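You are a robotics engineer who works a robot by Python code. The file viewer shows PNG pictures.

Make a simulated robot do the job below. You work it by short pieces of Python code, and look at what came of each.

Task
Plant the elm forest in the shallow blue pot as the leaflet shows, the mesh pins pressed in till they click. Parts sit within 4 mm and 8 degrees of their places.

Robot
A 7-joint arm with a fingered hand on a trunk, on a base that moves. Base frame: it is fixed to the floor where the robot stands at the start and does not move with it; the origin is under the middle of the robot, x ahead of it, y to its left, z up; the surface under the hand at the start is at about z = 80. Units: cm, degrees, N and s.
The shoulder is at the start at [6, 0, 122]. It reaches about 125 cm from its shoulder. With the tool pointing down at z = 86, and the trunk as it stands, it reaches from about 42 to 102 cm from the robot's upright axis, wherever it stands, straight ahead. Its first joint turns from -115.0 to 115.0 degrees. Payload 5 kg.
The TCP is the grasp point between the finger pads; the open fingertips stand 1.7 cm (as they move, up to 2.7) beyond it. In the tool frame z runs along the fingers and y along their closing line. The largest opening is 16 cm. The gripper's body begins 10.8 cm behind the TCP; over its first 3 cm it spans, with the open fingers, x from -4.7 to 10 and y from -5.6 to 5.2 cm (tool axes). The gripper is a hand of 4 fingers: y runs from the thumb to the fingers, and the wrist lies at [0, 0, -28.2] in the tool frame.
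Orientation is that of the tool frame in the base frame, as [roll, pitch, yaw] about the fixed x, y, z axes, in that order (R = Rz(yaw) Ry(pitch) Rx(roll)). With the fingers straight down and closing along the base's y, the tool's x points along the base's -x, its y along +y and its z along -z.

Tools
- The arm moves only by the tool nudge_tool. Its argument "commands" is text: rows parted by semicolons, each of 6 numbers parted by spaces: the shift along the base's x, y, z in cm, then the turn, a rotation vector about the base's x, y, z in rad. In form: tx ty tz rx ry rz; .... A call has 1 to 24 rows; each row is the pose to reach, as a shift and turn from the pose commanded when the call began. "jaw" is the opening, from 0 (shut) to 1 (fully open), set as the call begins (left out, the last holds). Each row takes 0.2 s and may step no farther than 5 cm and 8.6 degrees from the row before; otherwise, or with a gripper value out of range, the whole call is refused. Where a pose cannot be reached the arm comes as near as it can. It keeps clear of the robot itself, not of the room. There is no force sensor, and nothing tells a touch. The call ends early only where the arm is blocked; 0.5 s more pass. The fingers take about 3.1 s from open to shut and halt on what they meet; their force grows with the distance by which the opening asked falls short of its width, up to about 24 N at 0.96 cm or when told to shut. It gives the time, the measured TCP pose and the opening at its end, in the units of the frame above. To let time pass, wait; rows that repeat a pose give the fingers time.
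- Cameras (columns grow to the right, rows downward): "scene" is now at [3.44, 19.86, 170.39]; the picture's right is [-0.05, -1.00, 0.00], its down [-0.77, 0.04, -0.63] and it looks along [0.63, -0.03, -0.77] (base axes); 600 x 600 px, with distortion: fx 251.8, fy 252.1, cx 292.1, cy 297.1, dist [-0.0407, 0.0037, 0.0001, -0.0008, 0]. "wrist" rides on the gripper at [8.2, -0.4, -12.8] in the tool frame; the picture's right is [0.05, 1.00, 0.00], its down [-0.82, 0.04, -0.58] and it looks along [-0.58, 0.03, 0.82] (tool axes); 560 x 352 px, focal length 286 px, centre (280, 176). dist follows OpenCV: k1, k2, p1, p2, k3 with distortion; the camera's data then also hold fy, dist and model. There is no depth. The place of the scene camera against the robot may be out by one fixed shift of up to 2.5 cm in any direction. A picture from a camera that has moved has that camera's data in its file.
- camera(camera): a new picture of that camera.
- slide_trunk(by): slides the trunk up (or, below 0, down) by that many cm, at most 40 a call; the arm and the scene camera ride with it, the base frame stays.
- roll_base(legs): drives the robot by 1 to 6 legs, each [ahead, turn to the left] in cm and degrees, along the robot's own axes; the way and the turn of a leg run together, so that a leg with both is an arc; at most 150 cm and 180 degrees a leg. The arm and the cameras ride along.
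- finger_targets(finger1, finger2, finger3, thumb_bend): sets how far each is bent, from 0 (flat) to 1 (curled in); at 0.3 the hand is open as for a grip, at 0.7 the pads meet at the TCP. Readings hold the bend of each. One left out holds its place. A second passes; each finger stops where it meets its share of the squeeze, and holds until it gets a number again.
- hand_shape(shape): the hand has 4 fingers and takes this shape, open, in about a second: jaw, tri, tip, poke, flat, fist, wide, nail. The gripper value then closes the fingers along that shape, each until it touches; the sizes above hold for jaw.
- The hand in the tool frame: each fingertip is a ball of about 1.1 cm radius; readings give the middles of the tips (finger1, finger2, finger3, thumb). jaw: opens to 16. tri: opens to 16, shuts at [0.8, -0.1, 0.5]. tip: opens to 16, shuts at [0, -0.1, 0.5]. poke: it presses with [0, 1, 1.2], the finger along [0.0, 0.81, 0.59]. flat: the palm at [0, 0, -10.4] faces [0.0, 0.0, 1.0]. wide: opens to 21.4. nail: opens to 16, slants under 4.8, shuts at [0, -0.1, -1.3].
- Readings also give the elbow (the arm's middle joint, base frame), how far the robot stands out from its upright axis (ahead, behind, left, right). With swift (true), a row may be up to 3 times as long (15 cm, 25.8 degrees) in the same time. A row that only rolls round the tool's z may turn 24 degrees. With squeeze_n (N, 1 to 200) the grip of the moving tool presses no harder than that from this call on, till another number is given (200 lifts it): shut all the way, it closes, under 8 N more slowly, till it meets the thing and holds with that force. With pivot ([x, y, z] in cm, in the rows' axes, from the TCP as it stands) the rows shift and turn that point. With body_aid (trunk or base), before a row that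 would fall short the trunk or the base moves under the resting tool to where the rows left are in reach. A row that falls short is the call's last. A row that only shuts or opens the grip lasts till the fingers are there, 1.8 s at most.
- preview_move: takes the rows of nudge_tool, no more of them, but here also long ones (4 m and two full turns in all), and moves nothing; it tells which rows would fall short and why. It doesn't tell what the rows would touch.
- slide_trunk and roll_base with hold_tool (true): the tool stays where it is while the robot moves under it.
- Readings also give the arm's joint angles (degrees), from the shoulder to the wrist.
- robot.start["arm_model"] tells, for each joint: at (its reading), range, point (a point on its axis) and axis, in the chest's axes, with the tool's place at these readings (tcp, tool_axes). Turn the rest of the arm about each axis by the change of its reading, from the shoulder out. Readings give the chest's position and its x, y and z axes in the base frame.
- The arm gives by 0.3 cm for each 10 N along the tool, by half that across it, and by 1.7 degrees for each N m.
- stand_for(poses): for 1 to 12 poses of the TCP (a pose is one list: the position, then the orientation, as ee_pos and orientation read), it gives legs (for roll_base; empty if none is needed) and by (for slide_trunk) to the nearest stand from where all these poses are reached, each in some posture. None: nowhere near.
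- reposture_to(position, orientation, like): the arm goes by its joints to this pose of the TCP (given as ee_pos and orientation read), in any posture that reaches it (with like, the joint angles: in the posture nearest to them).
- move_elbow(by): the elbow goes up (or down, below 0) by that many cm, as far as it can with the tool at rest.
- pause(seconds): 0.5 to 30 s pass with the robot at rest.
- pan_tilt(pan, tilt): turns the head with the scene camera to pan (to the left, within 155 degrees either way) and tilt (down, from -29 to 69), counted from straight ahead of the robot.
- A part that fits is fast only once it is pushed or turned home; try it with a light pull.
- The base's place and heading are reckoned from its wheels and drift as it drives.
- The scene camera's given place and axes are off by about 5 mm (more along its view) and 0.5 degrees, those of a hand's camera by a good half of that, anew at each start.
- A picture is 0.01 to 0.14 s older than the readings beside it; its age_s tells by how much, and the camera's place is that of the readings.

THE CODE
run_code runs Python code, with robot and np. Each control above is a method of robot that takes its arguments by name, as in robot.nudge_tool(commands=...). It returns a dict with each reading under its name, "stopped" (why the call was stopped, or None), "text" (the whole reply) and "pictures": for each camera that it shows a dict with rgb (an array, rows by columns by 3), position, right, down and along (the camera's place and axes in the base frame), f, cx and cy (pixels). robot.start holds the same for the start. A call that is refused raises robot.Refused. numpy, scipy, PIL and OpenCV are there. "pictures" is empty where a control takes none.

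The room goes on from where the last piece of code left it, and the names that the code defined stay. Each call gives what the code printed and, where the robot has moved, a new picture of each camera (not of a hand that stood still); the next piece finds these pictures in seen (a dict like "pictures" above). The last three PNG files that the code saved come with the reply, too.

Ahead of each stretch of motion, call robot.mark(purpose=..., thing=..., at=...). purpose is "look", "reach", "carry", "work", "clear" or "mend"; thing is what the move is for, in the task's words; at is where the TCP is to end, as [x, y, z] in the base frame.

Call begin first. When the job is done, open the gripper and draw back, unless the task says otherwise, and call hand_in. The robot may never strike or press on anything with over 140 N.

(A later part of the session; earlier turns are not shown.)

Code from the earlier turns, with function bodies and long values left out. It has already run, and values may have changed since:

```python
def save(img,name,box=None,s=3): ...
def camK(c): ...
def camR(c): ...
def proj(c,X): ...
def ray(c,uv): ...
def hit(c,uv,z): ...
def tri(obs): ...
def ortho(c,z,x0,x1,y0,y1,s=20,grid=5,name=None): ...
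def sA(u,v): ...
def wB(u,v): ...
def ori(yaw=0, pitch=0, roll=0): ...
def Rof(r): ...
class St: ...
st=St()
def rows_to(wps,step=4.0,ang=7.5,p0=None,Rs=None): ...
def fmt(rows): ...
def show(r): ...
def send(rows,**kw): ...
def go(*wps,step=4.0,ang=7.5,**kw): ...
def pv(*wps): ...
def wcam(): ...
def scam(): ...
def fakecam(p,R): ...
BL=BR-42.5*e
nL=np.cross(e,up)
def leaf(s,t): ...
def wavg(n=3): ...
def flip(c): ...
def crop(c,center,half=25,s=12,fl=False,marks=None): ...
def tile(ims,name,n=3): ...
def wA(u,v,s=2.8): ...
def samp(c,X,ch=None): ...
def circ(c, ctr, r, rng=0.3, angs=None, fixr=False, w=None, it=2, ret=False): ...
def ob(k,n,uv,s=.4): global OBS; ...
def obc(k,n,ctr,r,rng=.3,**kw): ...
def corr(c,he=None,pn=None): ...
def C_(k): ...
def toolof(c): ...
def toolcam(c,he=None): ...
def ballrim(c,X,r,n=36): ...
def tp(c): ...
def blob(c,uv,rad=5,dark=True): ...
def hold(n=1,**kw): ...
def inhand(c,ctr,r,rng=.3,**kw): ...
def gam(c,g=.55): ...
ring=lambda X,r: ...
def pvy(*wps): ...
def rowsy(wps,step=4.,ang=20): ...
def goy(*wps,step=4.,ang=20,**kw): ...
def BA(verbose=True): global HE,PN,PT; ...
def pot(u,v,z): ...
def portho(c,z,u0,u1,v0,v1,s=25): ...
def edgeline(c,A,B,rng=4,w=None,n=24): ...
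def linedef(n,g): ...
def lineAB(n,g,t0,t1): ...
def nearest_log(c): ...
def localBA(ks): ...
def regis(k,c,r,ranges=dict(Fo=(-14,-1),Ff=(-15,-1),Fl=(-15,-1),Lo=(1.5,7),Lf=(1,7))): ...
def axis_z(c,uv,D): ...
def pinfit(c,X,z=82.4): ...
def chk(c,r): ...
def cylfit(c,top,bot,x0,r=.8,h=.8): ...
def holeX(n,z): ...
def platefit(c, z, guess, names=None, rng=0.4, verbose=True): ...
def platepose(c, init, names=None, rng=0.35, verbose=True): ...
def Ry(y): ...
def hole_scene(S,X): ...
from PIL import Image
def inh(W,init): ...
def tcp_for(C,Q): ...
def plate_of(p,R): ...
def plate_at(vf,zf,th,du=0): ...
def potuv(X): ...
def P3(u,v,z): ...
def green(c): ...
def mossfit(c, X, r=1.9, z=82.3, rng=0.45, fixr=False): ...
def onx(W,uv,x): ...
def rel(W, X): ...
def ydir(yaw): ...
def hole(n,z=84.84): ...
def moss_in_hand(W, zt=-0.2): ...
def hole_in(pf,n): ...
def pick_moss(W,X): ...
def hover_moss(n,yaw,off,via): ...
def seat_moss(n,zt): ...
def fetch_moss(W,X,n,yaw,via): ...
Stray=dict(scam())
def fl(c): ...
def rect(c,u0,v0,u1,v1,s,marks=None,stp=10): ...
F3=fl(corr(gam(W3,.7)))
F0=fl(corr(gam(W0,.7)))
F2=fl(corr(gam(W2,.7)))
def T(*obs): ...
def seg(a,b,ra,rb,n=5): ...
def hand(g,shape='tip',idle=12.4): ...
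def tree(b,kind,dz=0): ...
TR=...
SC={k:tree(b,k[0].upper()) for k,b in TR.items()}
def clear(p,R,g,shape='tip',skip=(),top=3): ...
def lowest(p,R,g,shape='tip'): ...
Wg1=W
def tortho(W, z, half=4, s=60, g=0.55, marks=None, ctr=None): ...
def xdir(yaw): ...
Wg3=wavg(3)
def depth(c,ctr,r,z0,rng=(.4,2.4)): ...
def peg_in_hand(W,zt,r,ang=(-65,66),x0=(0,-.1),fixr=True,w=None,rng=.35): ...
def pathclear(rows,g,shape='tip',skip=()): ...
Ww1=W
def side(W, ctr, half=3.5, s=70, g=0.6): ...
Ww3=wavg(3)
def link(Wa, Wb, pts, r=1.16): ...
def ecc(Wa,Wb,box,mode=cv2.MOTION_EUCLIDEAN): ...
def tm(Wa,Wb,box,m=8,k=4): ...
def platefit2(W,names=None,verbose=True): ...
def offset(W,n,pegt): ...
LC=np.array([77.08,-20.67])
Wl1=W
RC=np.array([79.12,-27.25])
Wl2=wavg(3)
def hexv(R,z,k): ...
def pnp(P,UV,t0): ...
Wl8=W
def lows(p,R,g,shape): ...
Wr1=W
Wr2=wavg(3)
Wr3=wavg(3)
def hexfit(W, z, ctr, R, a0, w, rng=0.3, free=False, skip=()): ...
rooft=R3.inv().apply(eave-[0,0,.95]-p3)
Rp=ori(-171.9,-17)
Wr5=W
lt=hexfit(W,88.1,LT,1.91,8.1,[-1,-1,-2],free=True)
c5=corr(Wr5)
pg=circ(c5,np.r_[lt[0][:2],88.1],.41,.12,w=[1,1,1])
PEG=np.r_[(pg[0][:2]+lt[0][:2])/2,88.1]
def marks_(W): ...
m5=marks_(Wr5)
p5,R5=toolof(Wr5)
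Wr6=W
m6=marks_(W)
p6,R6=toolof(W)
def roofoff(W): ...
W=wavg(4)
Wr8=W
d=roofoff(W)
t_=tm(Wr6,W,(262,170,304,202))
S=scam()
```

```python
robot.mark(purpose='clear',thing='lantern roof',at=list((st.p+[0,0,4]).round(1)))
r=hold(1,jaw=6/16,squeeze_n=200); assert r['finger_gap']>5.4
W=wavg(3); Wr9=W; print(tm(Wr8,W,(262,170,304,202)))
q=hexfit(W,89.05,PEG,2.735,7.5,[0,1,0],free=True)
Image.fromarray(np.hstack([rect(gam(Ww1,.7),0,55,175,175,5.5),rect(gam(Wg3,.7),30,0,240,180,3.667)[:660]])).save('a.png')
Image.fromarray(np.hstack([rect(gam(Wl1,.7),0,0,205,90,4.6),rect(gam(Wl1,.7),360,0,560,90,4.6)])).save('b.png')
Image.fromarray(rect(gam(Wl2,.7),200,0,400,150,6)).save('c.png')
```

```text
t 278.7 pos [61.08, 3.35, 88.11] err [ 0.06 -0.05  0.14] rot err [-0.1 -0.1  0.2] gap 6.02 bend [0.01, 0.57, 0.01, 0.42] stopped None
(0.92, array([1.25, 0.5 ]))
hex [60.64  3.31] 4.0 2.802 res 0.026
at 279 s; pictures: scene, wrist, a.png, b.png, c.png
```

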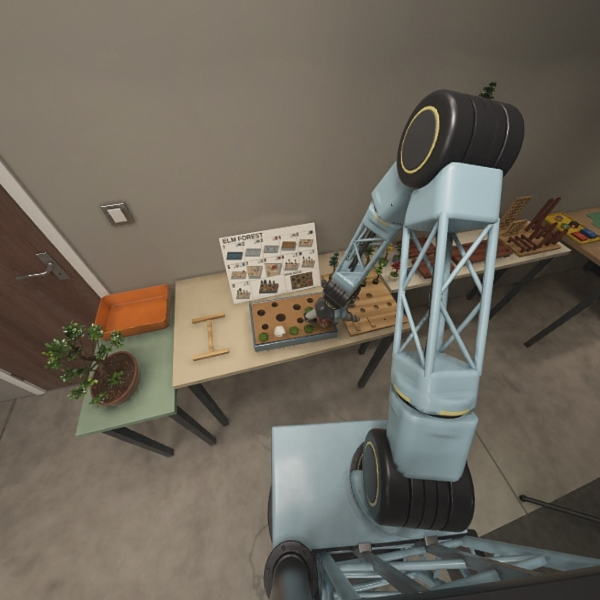

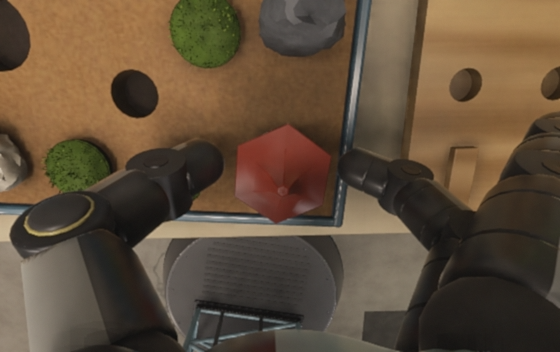

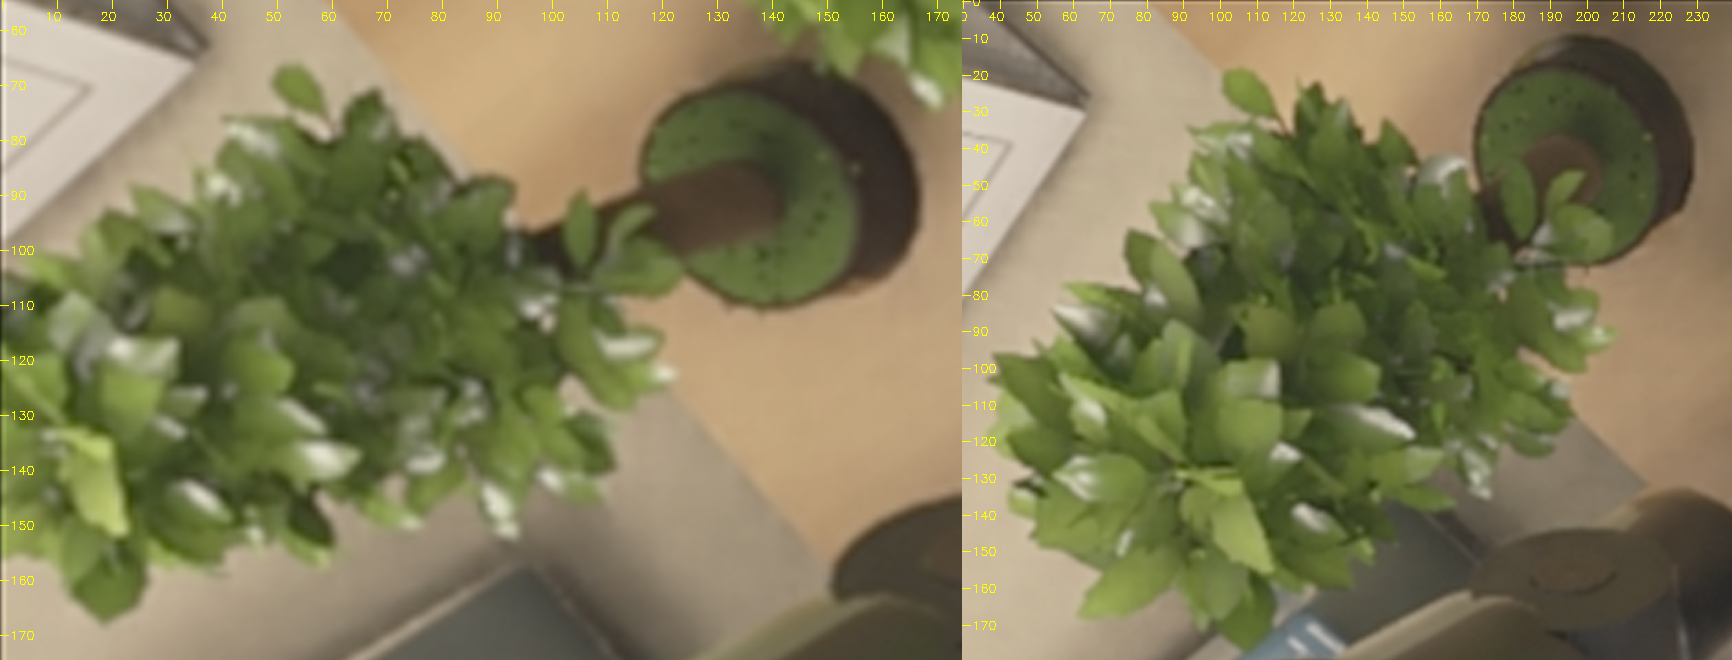

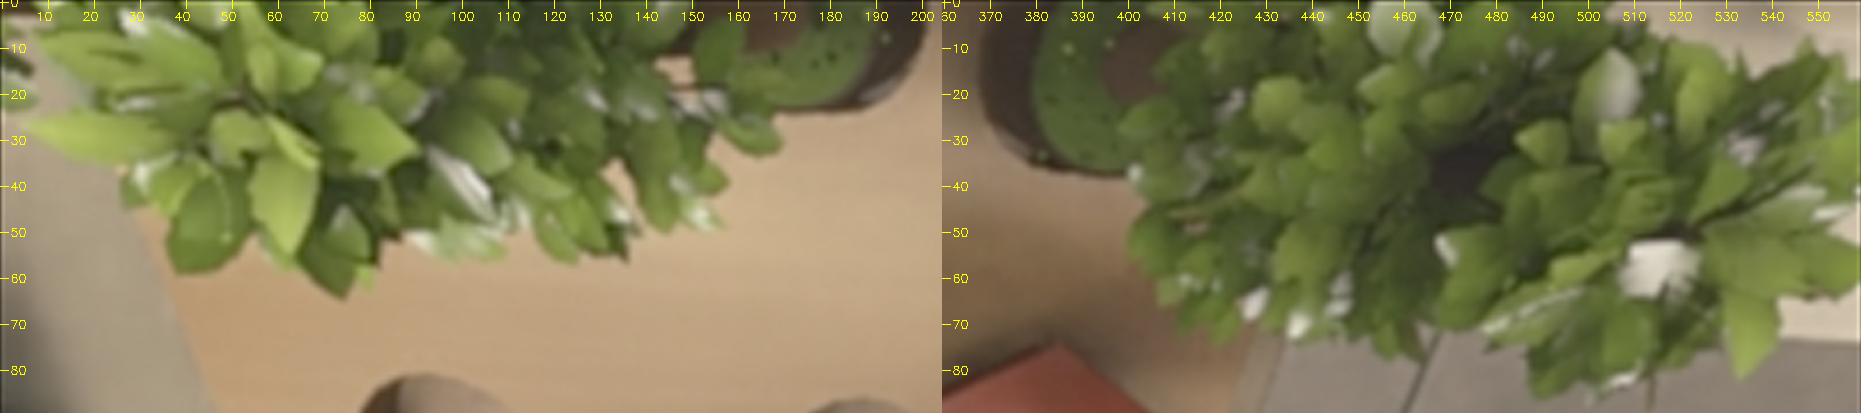

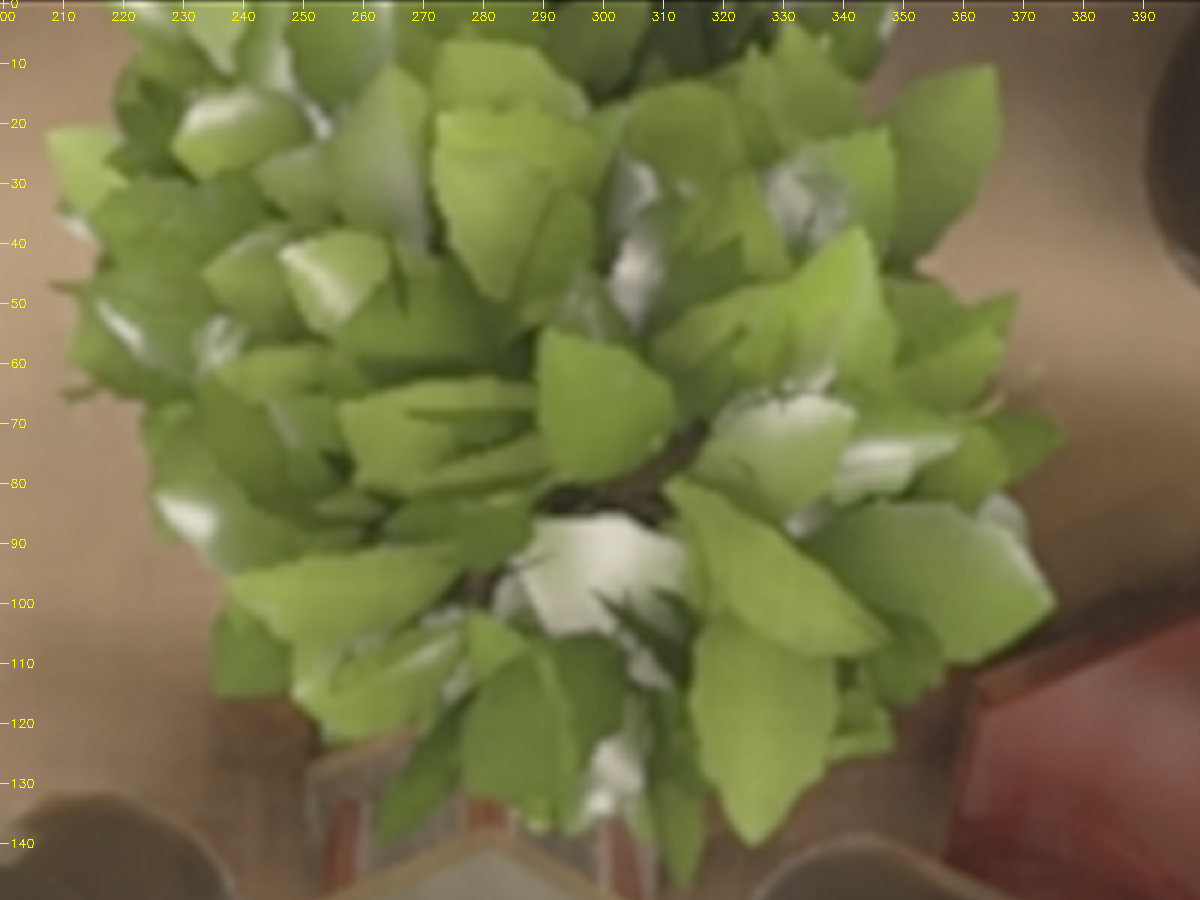

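```python
def tipfit(W,guess):
    c=corr(W); uv=np.ravel(proj(c,guess)); return uv
for nm,w,z,ctr,a0,sk in (('tray',Wr1,82.6,RC,12.5,()),('tray',Wr2,82.6,RC,12.5,(1,4)),('tray',Wr3,82.6,RC,12.5,(1,4)),('now',Wr9,89.2,PEG,4.5,())):
    q=hexfit(w,z,ctr,2.735,a0,[0,1,0],free=True,skip=sk); cam=corr(w)['position']; e=cam+(q[0]-cam)*2.735/q[2]; print(nm,'eave',e.round(2),'TCP z of picture',toolof(w)[0][2].round(2))
for nm,w,z,ctr,a0 in (('tray',Wl1,85.3,LC,12.5),('tray',Ww1,85.3,LC,12.5),('tray',Ww3,85.3,LC,12.5),('plate',Wl8,88.15,PEG,7.5),('plate',Wr5,88.15,PEG,7.5)):
    q=hexfit(w,z,ctr,1.92,a0,[-.5,-1,-2],free=True,rng=.2); cam=corr(w)['position']; e=cam+(q[0]-cam)*1.914/q[2]; print(nm,'lantern top',e.round(2),toolof(w)[0][2].round(2))
Image.fromarray(np.hstack([tortho(Wr2,82.6,3.2,140,.7,ctr=[79.2,-27.15]),tortho(Wr9,89.3,3.2,140,.7,ctr=[60.72,3.33])])).save('a.png')
```

```text
hex [ 79.13 -27.2 ] 12.0 2.733 res 0.017
tray eave [ 79.13 -27.2   82.58] TCP z of picture 85.82
hex [ 79.23 -27.24] 12.6 2.726 res 0.018
tray eave [ 79.22 -27.24  82.55] TCP z of picture 81.62
hex [ 79.2  -27.15] 12.2 2.74 res 0.019
tray eave [ 79.2  -27.15  82.63] TCP z of picture 81.59
hex [60.68  3.31] 4.2 2.775 res 0.023
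now eave [60.74  3.32 89.4 ] TCP z of picture 87.92
hex [ 77.   -20.57] 11.6 1.982 res 0.039
tray lantern top [ 77.28 -20.5   85.87] 88.74
hex [ 77.01 -20.61] 11.7 1.91 res 0.011
tray lantern top [ 77.   -20.62  85.27] 88.43
hex [ 77.07 -20.76] 11.8 1.914 res 0.011
tray lantern top [ 77.07 -20.76  85.3 ] 83.85
hex [60.63  3.32] 7.3 1.922 res 0.001
plate lantern top [60.67  3.33 88.2 ] 86.92
hex [60.79  3.47] 7.1 1.917 res 0.0
plate lantern top [60.79  3.47 88.18] 89.97
at 279 s; pictures: a.png
```

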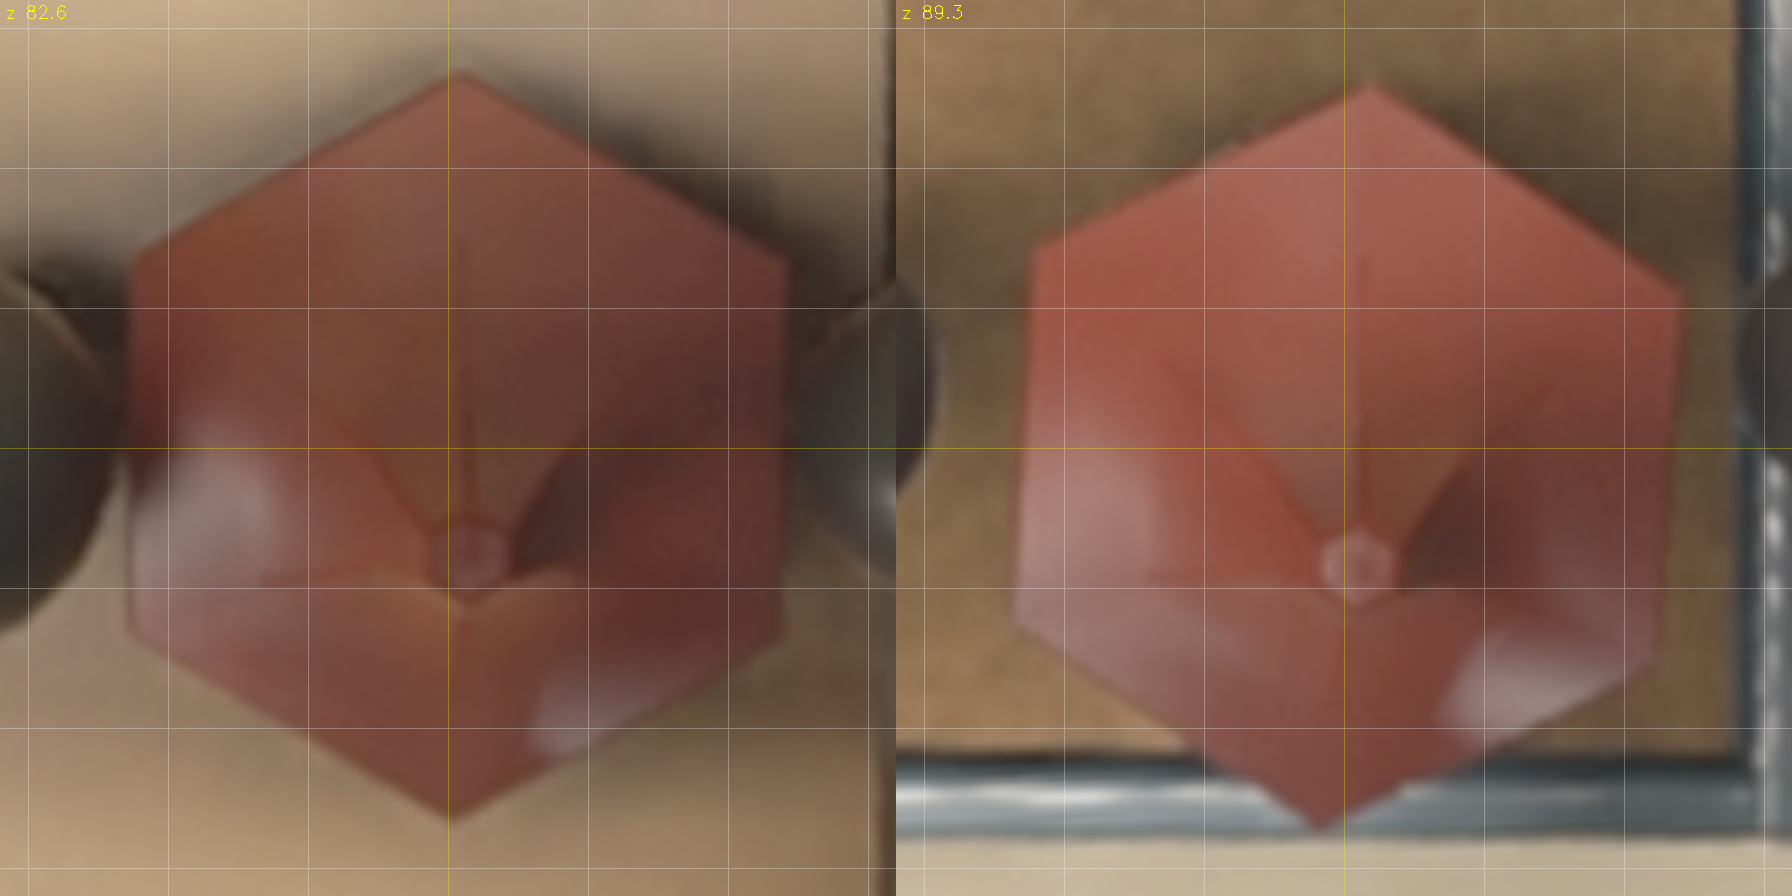

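```python
def hue(W):
    d=dict(W); I=(W['rgb'].astype(float)/255)**2.2+1e-4; x=(I[...,1]/I[...,0]); d['rgb']=np.clip(np.dstack([x,x,x])*300,0,255).astype(np.uint8); return d
for nm,w,z,ctr,a0,sk in (('tray',Wr1,82.6,RC,12.5,()),('tray',Wr2,82.6,RC,12.5,(1,4)),('held',Wr6,90.55,[60.85,3.45],8,(1,4)),('down',Wr8,89.2,[60.7,3.35],8,(1,4)),('now',Wr9,89.2,[60.7,3.32],4.5,())):
    q=hexfit(hue(w),z,ctr,2.72,a0,[0,1,0],free=True,skip=sk,rng=.2); cam=corr(w)['position']; e=cam+(q[0]-cam)*2.72/q[2]; print(nm,'eave',e.round(2),'above TCP',(e[2]-toolof(w)[0][2]).round(2))
Image.fromarray(np.hstack([tortho(hue(Wr2),82.6,3.2,100,1,ctr=[79.2,-27.15]),tortho(hue(Wr9),89.2,3.2,100,1,ctr=[60.72,3.33])])).save('a.png')
```

```text
hex [ 79.13 -27.19] 12.0 2.729 res 0.014
tray eave [ 79.14 -27.19  82.66] above TCP -3.16
hex [ 79.24 -27.25] 13.1 2.727 res 0.013
tray eave [ 79.25 -27.25  82.64] above TCP 1.02
hex [60.88  3.48] 6.9 2.728 res 0.015
held eave [60.89  3.49 90.59] above TCP 1.08
hex [60.63  3.34] 6.8 2.742 res 0.019
down eave [60.66  3.35 89.31] above TCP 1.27
hex [60.64  3.3 ] 4.1 2.757 res 0.013
now eave [60.7   3.32 89.39] above TCP 1.46
at 279 s; pictures: a.png
```

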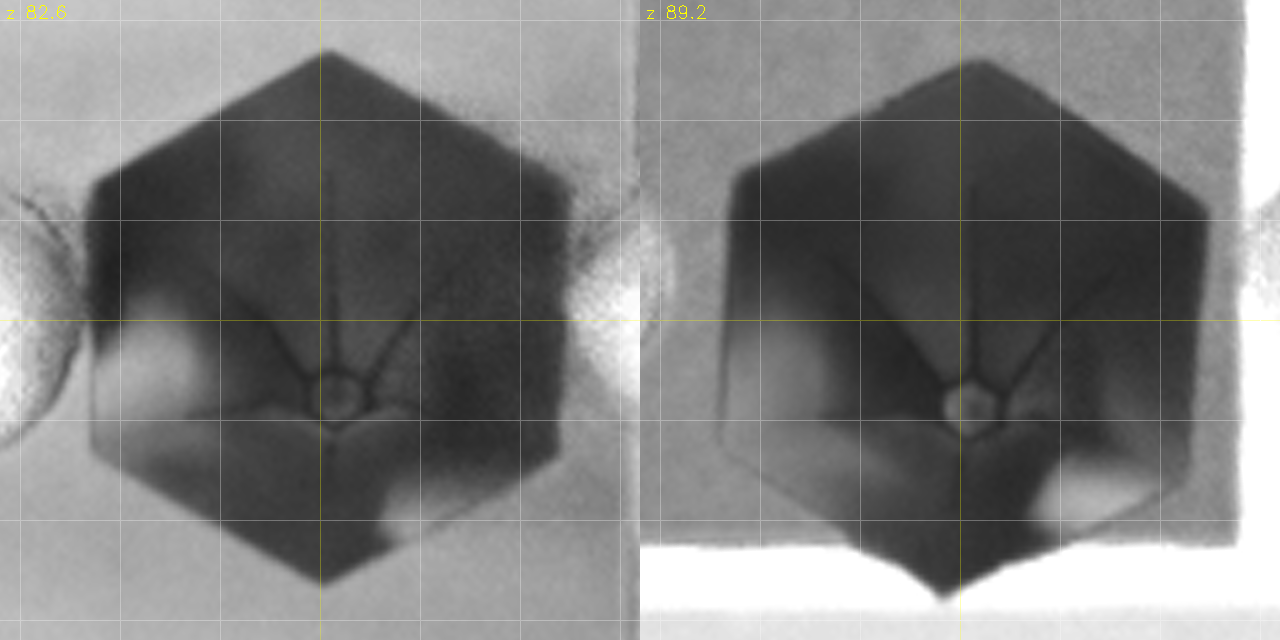

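```python
h=hole('lan'); SC['roof']=np.array([[*h[:2],89,2.8]])
rowd=np.array([.2164,-.9763,0]); backd=np.array([.9763,.2164,0])
def inplane(c,uv,b):
    d=ray(c,np.array(uv,float))[0]; o=c['position']; t=((np.r_[b[:2],0]-o)@backd)/(d@backd); X=o+d*t; return round(float((X-np.r_[b[:2],0])@rowd),2),round(float(X[2]),2)
print('small',[inplane(F3,uv,TR['s2']) for uv in ((351.5,110),(354.5,103),(357.2,97),(359,91),(359.5,87),(361,76),(361,62),(369.5,45.5))])
print('medium',[inplane(F2,uv,TR['m1']) for uv in ((501,290),(513,272),(525,255),(531,238),(534,222),(538,198),(548,178),(548,165))])
print('medium F0',[inplane(F0,uv,TR['m1']) for uv in ((364,157.5),(369,150),(372.5,143),(373.5,135),(374,125),(378,112),(387,98.5))])
Sx=dict(Stray); o_=np.array([*TR['m2'],83.05])-np.ravel(hit(Stray,np.array([346.6,273.3]),83.05)); Sx['position']=Stray['position']+o_; print(o_)
for k,uv in (('s1',(336.8,288.3)),('s4',(375.2,280.2)),('m1',(331.8,275.8)),('l',(362.6,269.7))): print(k,np.ravel(hit(Sx,np.array(uv),83.05)).round(2))
TR['l']=np.ravel(hit(Sx,np.array((362.6,269.7)),83.05))[:2]
print('medium S',[inplane(Sx,uv,TR['m1']) for uv in ((333.7,272),(334,267),(333.3,262),(335.7,253.7))])
print('tall',[inplane(Sx,uv,TR['l']) for uv in ((365,267),(367,262),(367.8,257),(367.7,250.5),(369.5,244.5),(373.2,238.3))])
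```

```text
small [(-0.0, 83.13), (0.15, 84.44), (0.29, 85.51), (0.31, 86.52), (0.23, 87.16), (0.04, 88.84), (-0.41, 90.78), (0.06, 92.97)]
medium [(-0.14, 82.95), (0.05, 85.01), (0.26, 86.81), (0.03, 88.46), (-0.36, 89.91), (-0.93, 91.93), (-0.95, 93.5), (-1.36, 94.44)]
medium F0 [(-0.02, 82.9), (0.4, 85.01), (0.53, 86.92), (0.1, 89.06), (-0.53, 91.56), (-0.69, 94.42), (-0.05, 96.99)]
[ 2.624 -1.994  0.   ]
s1 [81.52 -6.72 83.05]
s4 [ 85.68 -25.92  83.05]
m1 [89.58 -5.63 83.05]
l [ 92.98 -21.51  83.05]
medium S [(0.92, 85.69), (0.62, 89.03), (-0.18, 92.36), (0.31, 97.16)]
tall [(0.91, 84.66), (1.18, 87.9), (0.78, 91.18), (-0.33, 95.37), (-0.32, 98.82), (0.64, 102.04)]
at 279 s; pictures: none, as the robot has not moved
```

```python
TR['l']=np.array([92.85,-21.4])
TT={'S':dict(t=[(88.9,0.04,1.8),(90.9,-.4,1.5),(92.95,.06,1.3)],g=(86.2,.31),d=.75),'M':dict(t=[(91.6,-.55,2.7),(94.4,-.7,2.1),(97,-.05,1.4)],g=(86.9,.45),d=1.1),'L':dict(t=[(95,-.7,3.6),(98.6,-.8,2.8),(102,0,1.6)],g=(88.3,.65),d=1.45)}
def tree(b,kind,dz=0,yaw=12.5):
    rd=np.array([np.sin(np.radians(yaw)),-np.cos(np.radians(yaw))]); out=[]
    for z,o,r in TT[kind]['t']:
        c_=b[:2]+o*rd
        if r<1.7: out.append(np.r_[c_,z+dz,r])
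        else: out+= [np.r_[c_,z+dz,1.2]]+[np.r_[c_+(r-1)*np.array([np.cos(a),np.sin(a)]),z+dz,1.] for a in np.arange(0,6.28,.7854)]
    return np.array(out)
def stem(b,kind,dz=0): return np.array(seg((*b[:2],82+dz),(*b[:2],TT[kind]['t'][0][0]+dz),1.4,.9,7))
for k,b in TR.items(): SC[k]=np.vstack([tree(b,k[0].upper()),stem(b,k[0].upper())])
base={k:v for k,v in SC.items() if k not in TR}
def clear2(p,R,H,obs,floor):
    X=p+R.apply(H[:,:3]); O=np.vstack(list(obs.values())); nm=np.concatenate([[k]*len(v) for k,v in obs.items()])
    d=np.linalg.norm(X[:,None]-O[None,:,:3],axis=2)-H[:,3][:,None]-O[None,:,3]; i,j=np.unravel_index(d.argmin(),d.shape); best=(d[i,j],nm[j])
    U=potuv(X); fz=np.where((np.abs(U[:,0])<18)&(np.abs(U[:,1])<12),84.86,81.65); f=(X[:,2]-H[:,3]-fz).min()
    m=X[:,1]>-1; l=((X-BL)@nL-H[:,3])[m].min() if m.any() else 99
    return min([best,(f,'floor'),(l,'leaflet')],key=lambda t:t[0])
plan=[('s1','S1'),('s2','S2'),('s3','S3'),('s4','S4'),('m1','M1'),('m2','M2'),('l','L')]
def scenes(i,plan=plan):
    ob=dict(base)
    for j,(k,n) in enumerate(plan):
        K=k[0].upper()
        if j<i: ob[n]=np.vstack([tree(hole(n),K,2.53,8.1),stem(hole(n),K,2.53)])
        if j>i: ob[k]=SC[k]
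    return ob
for i,(k,n) in enumerate(plan):
    K=k[0].upper(); ob=scenes(i); res=[]
    for shape in ('tip','jaw'):
        H=np.vstack(list(hand(TT[K]['d']+1.6,shape).values()))
        for yaw in range(-345,15,15):
            for pit in (-75,-60,-45,-30,30,45,60):
                R=ori(yaw,pit); z,o=TT[K]['g']; g=np.r_[TR[k],z]+o*rowd
                a=clear2(g-R.apply([0,-.1,.5]),R,H,{**ob,'own':tree(TR[k],K)},0)
                if a[0]<-.3: continue
                R2=ori(yaw-4.4,pit); g2=hole(n,z+2.53)+o*rowd
                b=clear2(g2-R2.apply([0,-.1,.5]),R2,H,ob,0)
                res.append((round(min(a[0],b[0]),1),shape,yaw,pit,a[1],b[1]))
    print(k,n,[tuple(str(x) for x in r_) for r_ in sorted(res,reverse=True)[:5]])
```

```text
s1 S1 [('0.2', 'tip', '-15', '45', 'own', 'floor'), ('0.2', 'tip', '-180', '-60', 's2', 'floor'), ('0.2', 'tip', '-195', '-60', 'own', 'floor'), ('0.2', 'tip', '-270', '-60', 'floor', 'floor'), ('0.1', 'jaw', '-180', '-60', 'own', 'floor')]
s2 S2 [('0.1', 'jaw', '-45', '45', 'own', 'floor'), ('0.1', 'jaw', '-225', '-60', 'own', 'mA'), ('-0.0', 'tip', '0', '30', 'own', 'grey'), ('-0.0', 'jaw', '0', '30', 'own', 'grey'), ('0.0', 'jaw', '-60', '45', 'own', 'S1')]
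s3 S3 [('0.7', 'tip', '0', '60', 'own', 'white'), ('0.6', 'tip', '-345', '60', 'own', 'white'), ('0.4', 'tip', '-15', '60', 'm1', 'white'), ('0.3', 'tip', '0', '45', 'own', 'white'), ('0.3', 'tip', '-240', '-60', 'own', 'floor')]
s4 S4 [('0.4', 'tip', '-300', '45', 'own', 'floor'), ('0.3', 'tip', '-270', '45', 'own', 'roof'), ('0.3', 'tip', '-285', '45', 'own', 'floor'), ('0.3', 'tip', '-315', '45', 'own', 'white'), ('0.2', 'tip', '-225', '-60', 'own', 'floor')]
m1 M1 [('0.4', 'tip', '-345', '60', 'm2', 'S3'), ('0.0', 'jaw', '-270', '-30', 'leaflet', 'S3'), ('-0.1', 'jaw', '-165', '-75', 'm2', 'white'), ('-0.3', 'tip', '-345', '45', 'm2', 'S3'), ('-0.3', 'jaw', '-180', '-60', 'm2', 'S3')]
m2 M2 [('0.3', 'jaw', '-180', '-60', 'own', 'mA'), ('0.1', 'jaw', '-285', '-30', 'own', 'S4'), ('0.0', 'jaw', '-180', '-45', 'l', 'S4'), ('-0.2', 'tip', '-90', '30', 'own', 'M1'), ('-0.2', 'jaw', '-90', '30', 'own', 'M1')]
l L [('-0.5', 'jaw', '-165', '-75', 'own', 'S4'), ('-0.8', 'tip', '-225', '-75', 'floor', 'S3'), ('-0.8', 'jaw', '-225', '-75', 'own', 'S3'), ('-0.9', 'tip', '-210', '-45', 'own', 'S3'), ('-0.9', 'jaw', '0', '60', 'own', 'S3')]
at 279 s; pictures: none, as the robot has not moved
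```

```python
def toptest(plan,shape='tip',yaws=range(-300,-140,10),pit=0):
  for i,(k,n) in enumerate(plan):
    K=k[0].upper(); ob=scenes(i,plan); res=[]; H=np.vstack(list(hand(3.8,shape).values())); z,o,_=TT[K]['t'][2]
    for yaw in yaws:
        R=ori(yaw,pit); g=np.r_[TR[k],z]+o*rowd; zz=.5 if shape=='tip' else -1.3
        a=clear2(g-R.apply([0,-.1,zz]),R,H,ob,0)
        R2=ori(yaw-4.4,pit); b=clear2(hole(n,z+2.53)-R2.apply([0,-.1,zz]),R2,H,ob,0)
        res.append('%d:%.1f/%.1f'%(yaw,a[0],b[0]))
    print(k,n,' '.join(res))
toptest(plan); print(); toptest(plan,'nail')
```

```text
s1 S1 -300:2.3/8.5 -290:1.4/7.8 -280:0.6/7.4 -270:0.1/7.4 -260:-0.1/7.9 -250:0.2/7.5 -240:0.9/7.4 -230:1.7/7.6 -220:2.3/8.2 -210:2.2/8.4 -200:1.4/7.9 -190:0.5/8.2 -180:-0.3/8.2 -170:0.8/8.0 -160:0.0/8.5 -150:-0.8/9.4
s2 S2 -300:1.5/5.8 -290:0.7/5.0 -280:0.2/4.0 -270:0.0/3.4 -260:0.3/3.3 -250:0.9/3.8 -240:1.7/3.6 -230:1.8/3.3 -220:1.7/3.5 -210:1.9/4.2 -200:1.4/4.4 -190:0.5/4.6 -180:-0.3/4.9 -170:0.7/5.3 -160:-0.5/5.6 -150:-1.4/5.8
s3 S3 -300:-0.3/5.7 -290:-1.1/5.5 -280:-1.5/5.5 -270:-1.1/5.7 -260:-0.7/6.1 -250:0.0/6.7 -240:1.0/7.1 -230:0.9/7.1 -220:1.0/7.0 -210:1.1/6.9 -200:0.6/6.9 -190:0.6/7.0 -180:0.9/7.1 -170:0.8/6.4 -160:0.8/4.7 -150:0.4/3.0
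s4 S4 -300:2.6/5.2 -290:2.3/5.2 -280:2.0/5.4 -270:1.0/5.7 -260:0.2/6.2 -250:-0.6/6.1 -240:-1.2/4.9 -230:-1.1/3.9 -220:-0.8/3.1 -210:-0.1/2.7 -200:0.7/2.7 -190:1.7/3.1 -180:2.2/2.8 -170:1.3/2.6 -160:0.7/2.9 -150:0.5/1.7
m1 M1 -300:3.1/3.4 -290:3.6/3.4 -280:4.1/2.8 -270:4.5/2.5 -260:5.0/2.7 -250:4.8/3.1 -240:4.3/2.6 -230:3.8/2.6 -220:2.9/3.0 -210:1.6/3.7 -200:0.4/4.7 -190:-0.3/4.4 -180:-0.9/3.6 -170:0.3/3.0 -160:-0.6/2.7 -150:-0.8/2.8
m2 M2 -300:1.9/3.5 -290:2.4/3.2 -280:2.8/2.8 -270:3.3/2.8 -260:3.8/3.1 -250:3.8/2.9 -240:3.3/2.7 -230:2.7/2.9 -220:1.4/3.5 -210:0.3/4.3 -200:-1.1/4.6 -190:-2.5/3.9 -180:-1.8/3.2 -170:-0.8/2.8 -160:-1.3/2.7 -150:-2.3/3.1
l L -300:17.2/5.0 -290:17.6/5.3 -280:18.0/5.6 -270:16.8/6.0 -260:15.6/6.4 -250:14.5/6.3 -240:13.5/5.9 -230:12.8/5.5 -220:12.3/5.2 -210:12.0/5.0 -200:12.1/4.9 -190:12.5/4.9 -180:12.1/3.9 -170:12.0/3.1 -160:12.3/2.8 -150:12.8/2.9

s1 S1 -300:1.6/7.1 -290:0.8/6.2 -280:-0.4/5.8 -270:-1.5/5.8 -260:-1.8/6.3 -250:-1.1/6.0 -240:-0.2/5.8 -230:0.5/6.1 -220:1.5/6.8 -210:1.7/7.1 -200:0.8/6.7 -190:-0.3/7.0 -180:-1.9/6.9 -170:-0.7/6.7 -160:-1.0/7.2 -150:-1.4/7.8
s2 S2 -300:0.9/5.1 -290:-0.3/3.7 -280:-1.3/2.6 -270:-1.7/1.8 -260:-1.1/1.8 -250:-0.3/2.4 -240:0.4/2.1 -230:0.3/1.7 -220:0.0/2.0 -210:0.4/2.9 -200:0.8/3.2 -190:-0.3/3.7 -180:-1.9/4.4 -170:-0.8/5.2 -160:-1.0/5.7 -150:-1.8/5.2
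s3 S3 -300:-1.0/3.9 -290:-1.7/3.6 -280:-2.0/3.6 -270:-1.9/4.0 -260:-1.3/4.6 -250:-0.5/5.4 -240:-0.2/5.7 -230:-0.8/5.4 -220:-0.6/5.3 -210:-0.4/5.5 -200:-1.1/5.5 -190:-1.1/5.3 -180:-0.4/5.4 -170:-0.7/5.7 -160:-0.6/4.5 -150:-0.2/2.9
s4 S4 -300:1.6/3.4 -290:1.3/3.3 -280:1.1/3.6 -270:0.4/4.1 -260:-0.4/4.9 -250:-1.3/5.0 -240:-1.9/3.7 -230:-1.7/2.5 -220:-1.5/1.5 -210:-0.8/0.9 -200:0.2/0.9 -190:1.2/1.5 -180:0.6/1.1 -170:-0.1/0.9 -160:-1.0/1.2 -150:-1.3/1.6
m1 M1 -300:3.1/3.0 -290:3.5/2.3 -280:4.0/1.5 -270:4.5/1.2 -260:5.0/1.4 -250:4.8/1.9 -240:4.3/1.3 -230:2.0/1.2 -220:2.5/1.8 -210:1.1/2.7 -200:-0.2/3.7 -190:-1.0/3.6 -180:-0.7/2.6 -170:0.4/1.8 -160:-0.4/1.4 -150:-1.1/1.6
m2 M2 -300:1.5/2.9 -290:2.3/2.0 -280:2.8/1.5 -270:2.9/1.5 -260:2.7/2.0 -250:2.8/1.7 -240:3.3/1.4 -230:2.2/1.7 -220:0.9/2.4 -210:-0.3/3.4 -200:-1.5/4.0 -190:-2.4/2.9 -180:-1.6/2.0 -170:-1.3/1.5 -160:-1.6/1.4 -150:-2.1/1.9
l L -300:17.2/4.5 -290:17.5/4.9 -280:16.8/5.4 -270:15.5/6.0 -260:14.3/6.4 -250:13.1/6.3 -240:12.0/5.8 -230:11.2/5.2 -220:10.6/4.7 -210:10.4/4.3 -200:10.5/4.2 -190:10.9/3.8 -180:10.5/2.6 -170:10.4/1.6 -160:10.6/1.1 -150:11.2/1.2
at 279 s; pictures: none, as the robot has not moved
```

```python
print('hub s1',T((corr(Wg1),(156,70)),(corr(Wg3),(88,128)),(corr(Ww1),(8,133))))
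print('hub s3',T((corr(Wl2),(302,83)),(corr(Wl1),(283,35))))
for k in TR: SC[k]=np.vstack([tree(TR[k],k[0].upper()),stem(TR[k],k[0].upper())])
Rt=ori(-230); top=np.r_[TR['s1'],92.9]; pg=top-Rt.apply([0,-.1,.5]); hv=pg+[0,0,3.6]
wps0=[(st.p+[0,0,2.5],st.R,1.3),(np.array([62.5,1.5,95]),ori(-178,-12),3.5)]
r=go(*wps0); Wr10=wavg(3)
rows=rows_to([(np.array([74,-3.5,98.5]),ori(-215,0),3),(hv,Rt,2.5)])
pc=pathclear(rows[:4],16,'tip'),pathclear(rows[4:],8,'tip'); print(pc)
robot.mark(purpose='reach',thing='small tree',at=list(pg.round(1)))
```

```text
hub s1 (array([81.29, -6.01, 92.84]), [[-0.9, -2.3], [-2.2, 4.6], [3.3, -0.3]])
hub s3 (array([ 84.07, -19.1 ,  93.67]), [[-7.2, 3.3], [3.8, -1.8]])
t 280.2 pos [62.66, 1.34, 95.24] err [ 0.16 -0.16  0.24] rot err [ 0.3 -0.1  0.2] gap 5.96 bend [0.02, 0.57, 0.01, 0.42] stopped None
([((5.4, 'thumb', 'grey'), 1), ((5.7, 'thumb', 'grey'), 2), ((6.0, 'thumb', 'roof'), 0)], [((1.7, 'thumb', 'm1'), 5), ((3.7, 'thumb', 's1'), 4), ((4.3, 'thumb', 's1'), 3)])
at 280 s; pictures: scene, wrist
```

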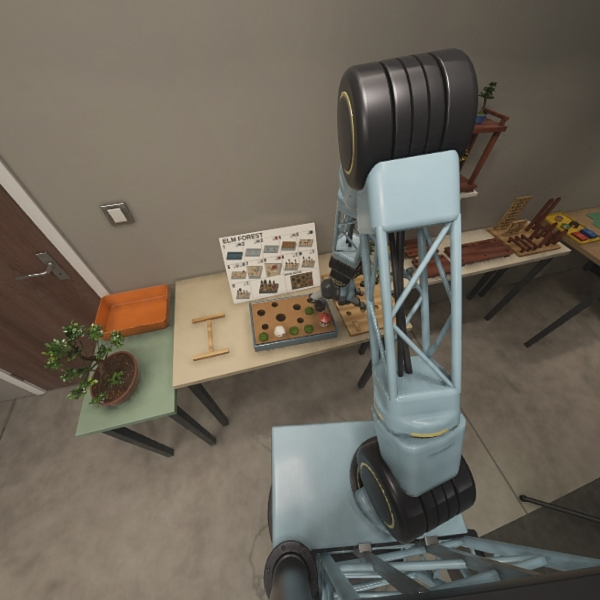

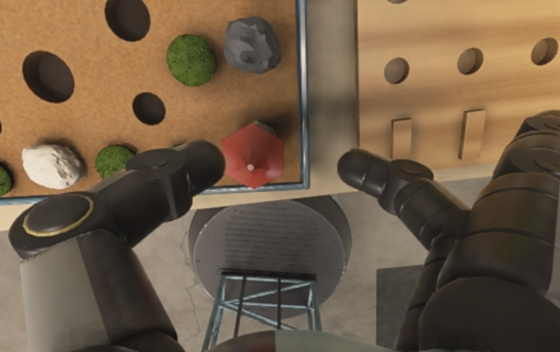

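```python
top=np.array([81.25,-6.2,92.9]); pg=top-Rt.apply([0,-.1,.5]); hv=pg+[0,0,3.6]
rows=rows_to([(np.array([74,-3.5,98.5]),ori(-215,0),1.8),(hv,Rt,1.8)]); print(len(rows))
robot.hand_shape(shape='tip')
r=send(rows,jaw=3.8/16); st.yaw=-230; print(r['fingertips'])
W=wavg(4); Wt1=W; save(W['rgb'],'w.png',None,2)
Image.fromarray(np.hstack([tortho(W,z,3,100,.7) for z in (83.05,92.9)])).save('a.png'); print(toolof(W)[0]-st.p)
```

```text
13
t 284.4 pos [81.22, -6.26, 97.04] err [0.05 0.   0.04] rot err [-0.1  0.2  0.3] gap 3.83 bend [0.02, 0.61, 0.0, 0.6] stopped None
[[2.94, 12.42, -1.57], [-0.06, 2.92, 0.6], [-3.06, 12.61, -1.46], [-0.02, -3.31, 0.39]]
[-0.093 -0.013  0.12 ]
at 284 s; pictures: scene, wrist, w.png, a.png
```

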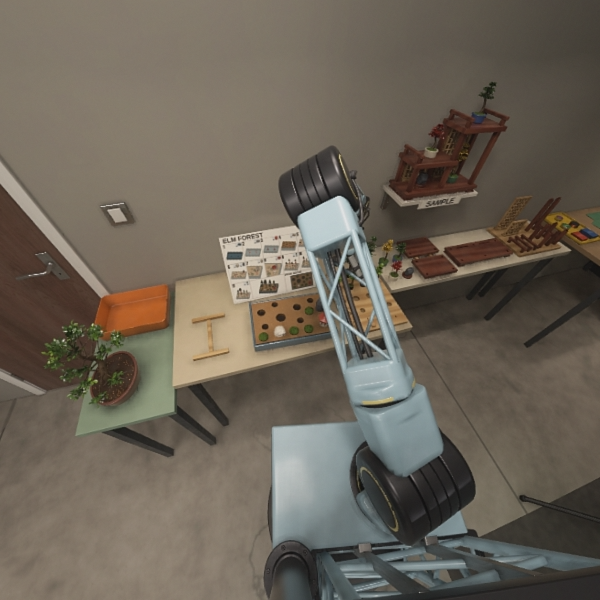

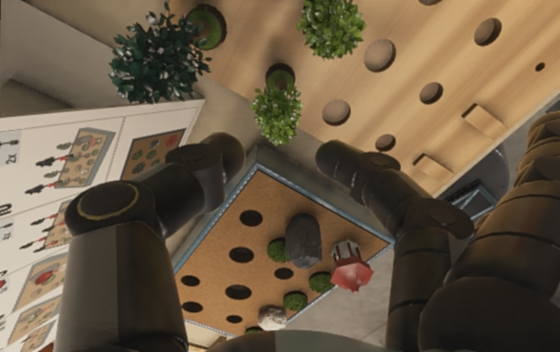

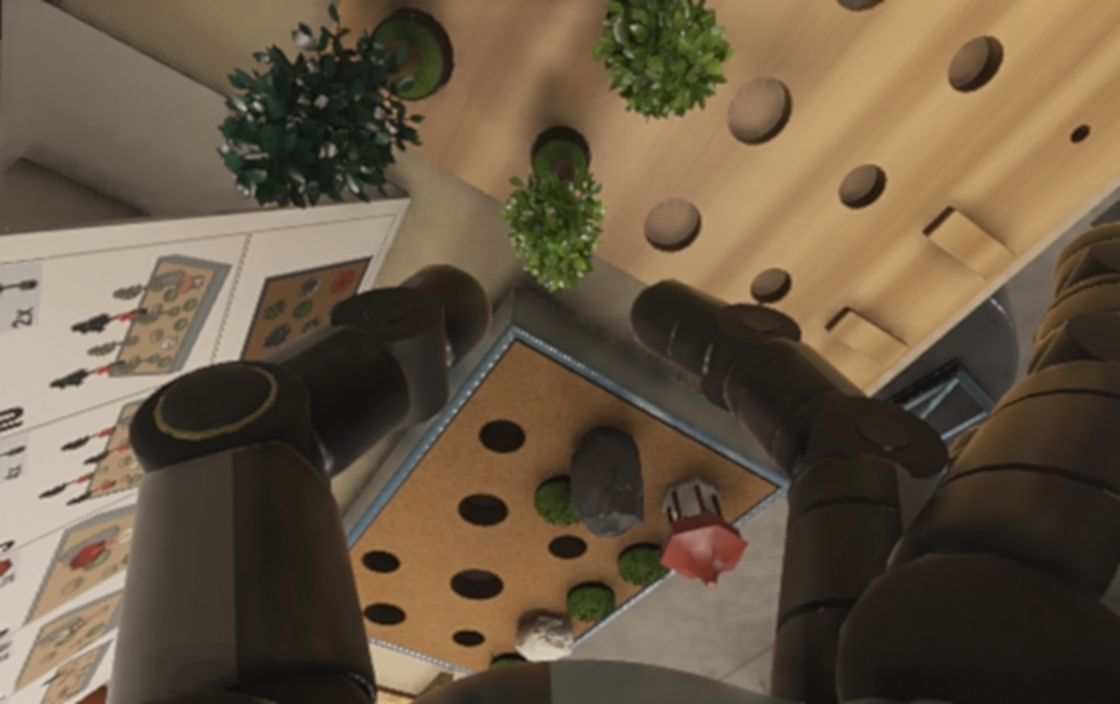

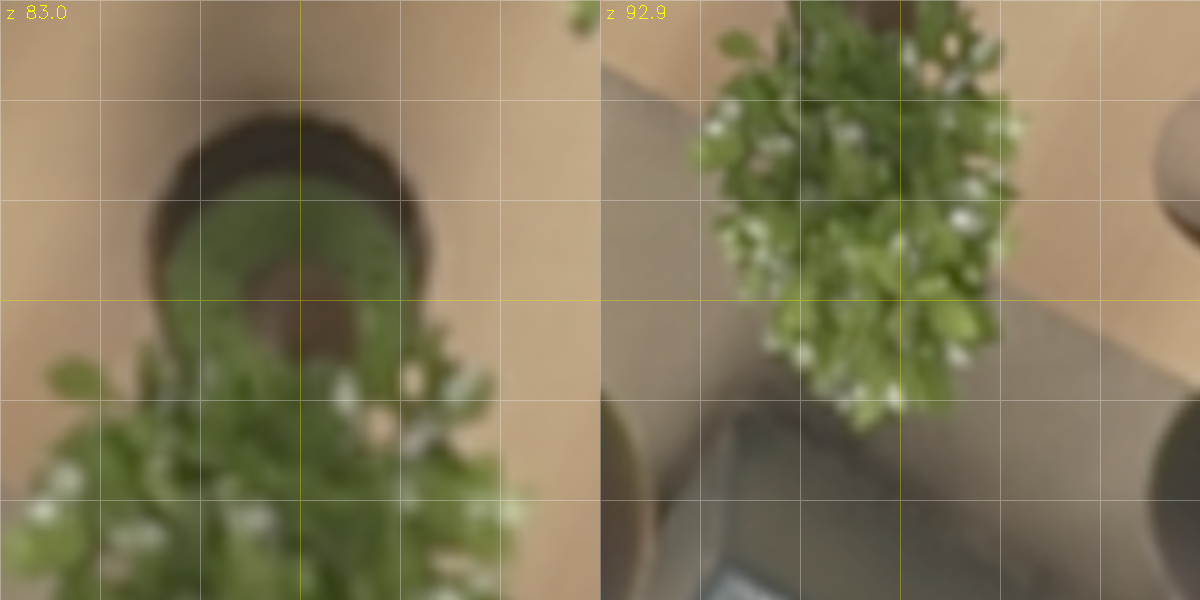

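```python
tgt=st.p-.04*ydir(-230)-.05*xdir(-230); tgt[2]=93.2
r=go((tgt,Rt,1.3))
Wt2=wavg(3)
r=hold(1,jaw=0,squeeze_n=5); print(r['fingertips'])
Wt3=wavg(3)
Image.fromarray(np.hstack([crop(gam(w,.7),(280,125),70,6) for w in (Wt2,Wt3)])).save('a.png')
Image.fromarray(np.flipud(np.fliplr(crop(gam(Wt2,.7),(345,300),50,9))).copy()).save('b.png')
```

```text
t 285.5 pos [81.16, -6.15, 93.46] err [-0.01  0.05  0.26] rot err [-0.1  0.2 -0.2] gap 3.78 bend [0.02, 0.6, 0.01, 0.61] stopped None
t 287.0 pos [81.18, -6.12, 93.45] err [0.01 0.08 0.25] rot err [-0.1  0.2 -0.2] gap 1.94 bend [0.12, 0.66, 0.09, 0.65] stopped None
[[2.94, 11.3, -0.56], [0.01, 1.93, 0.55], [-2.97, 11.45, -0.66], [0.05, -2.3, 0.39]]
at 287 s; pictures: scene, wrist, a.png, b.png
```

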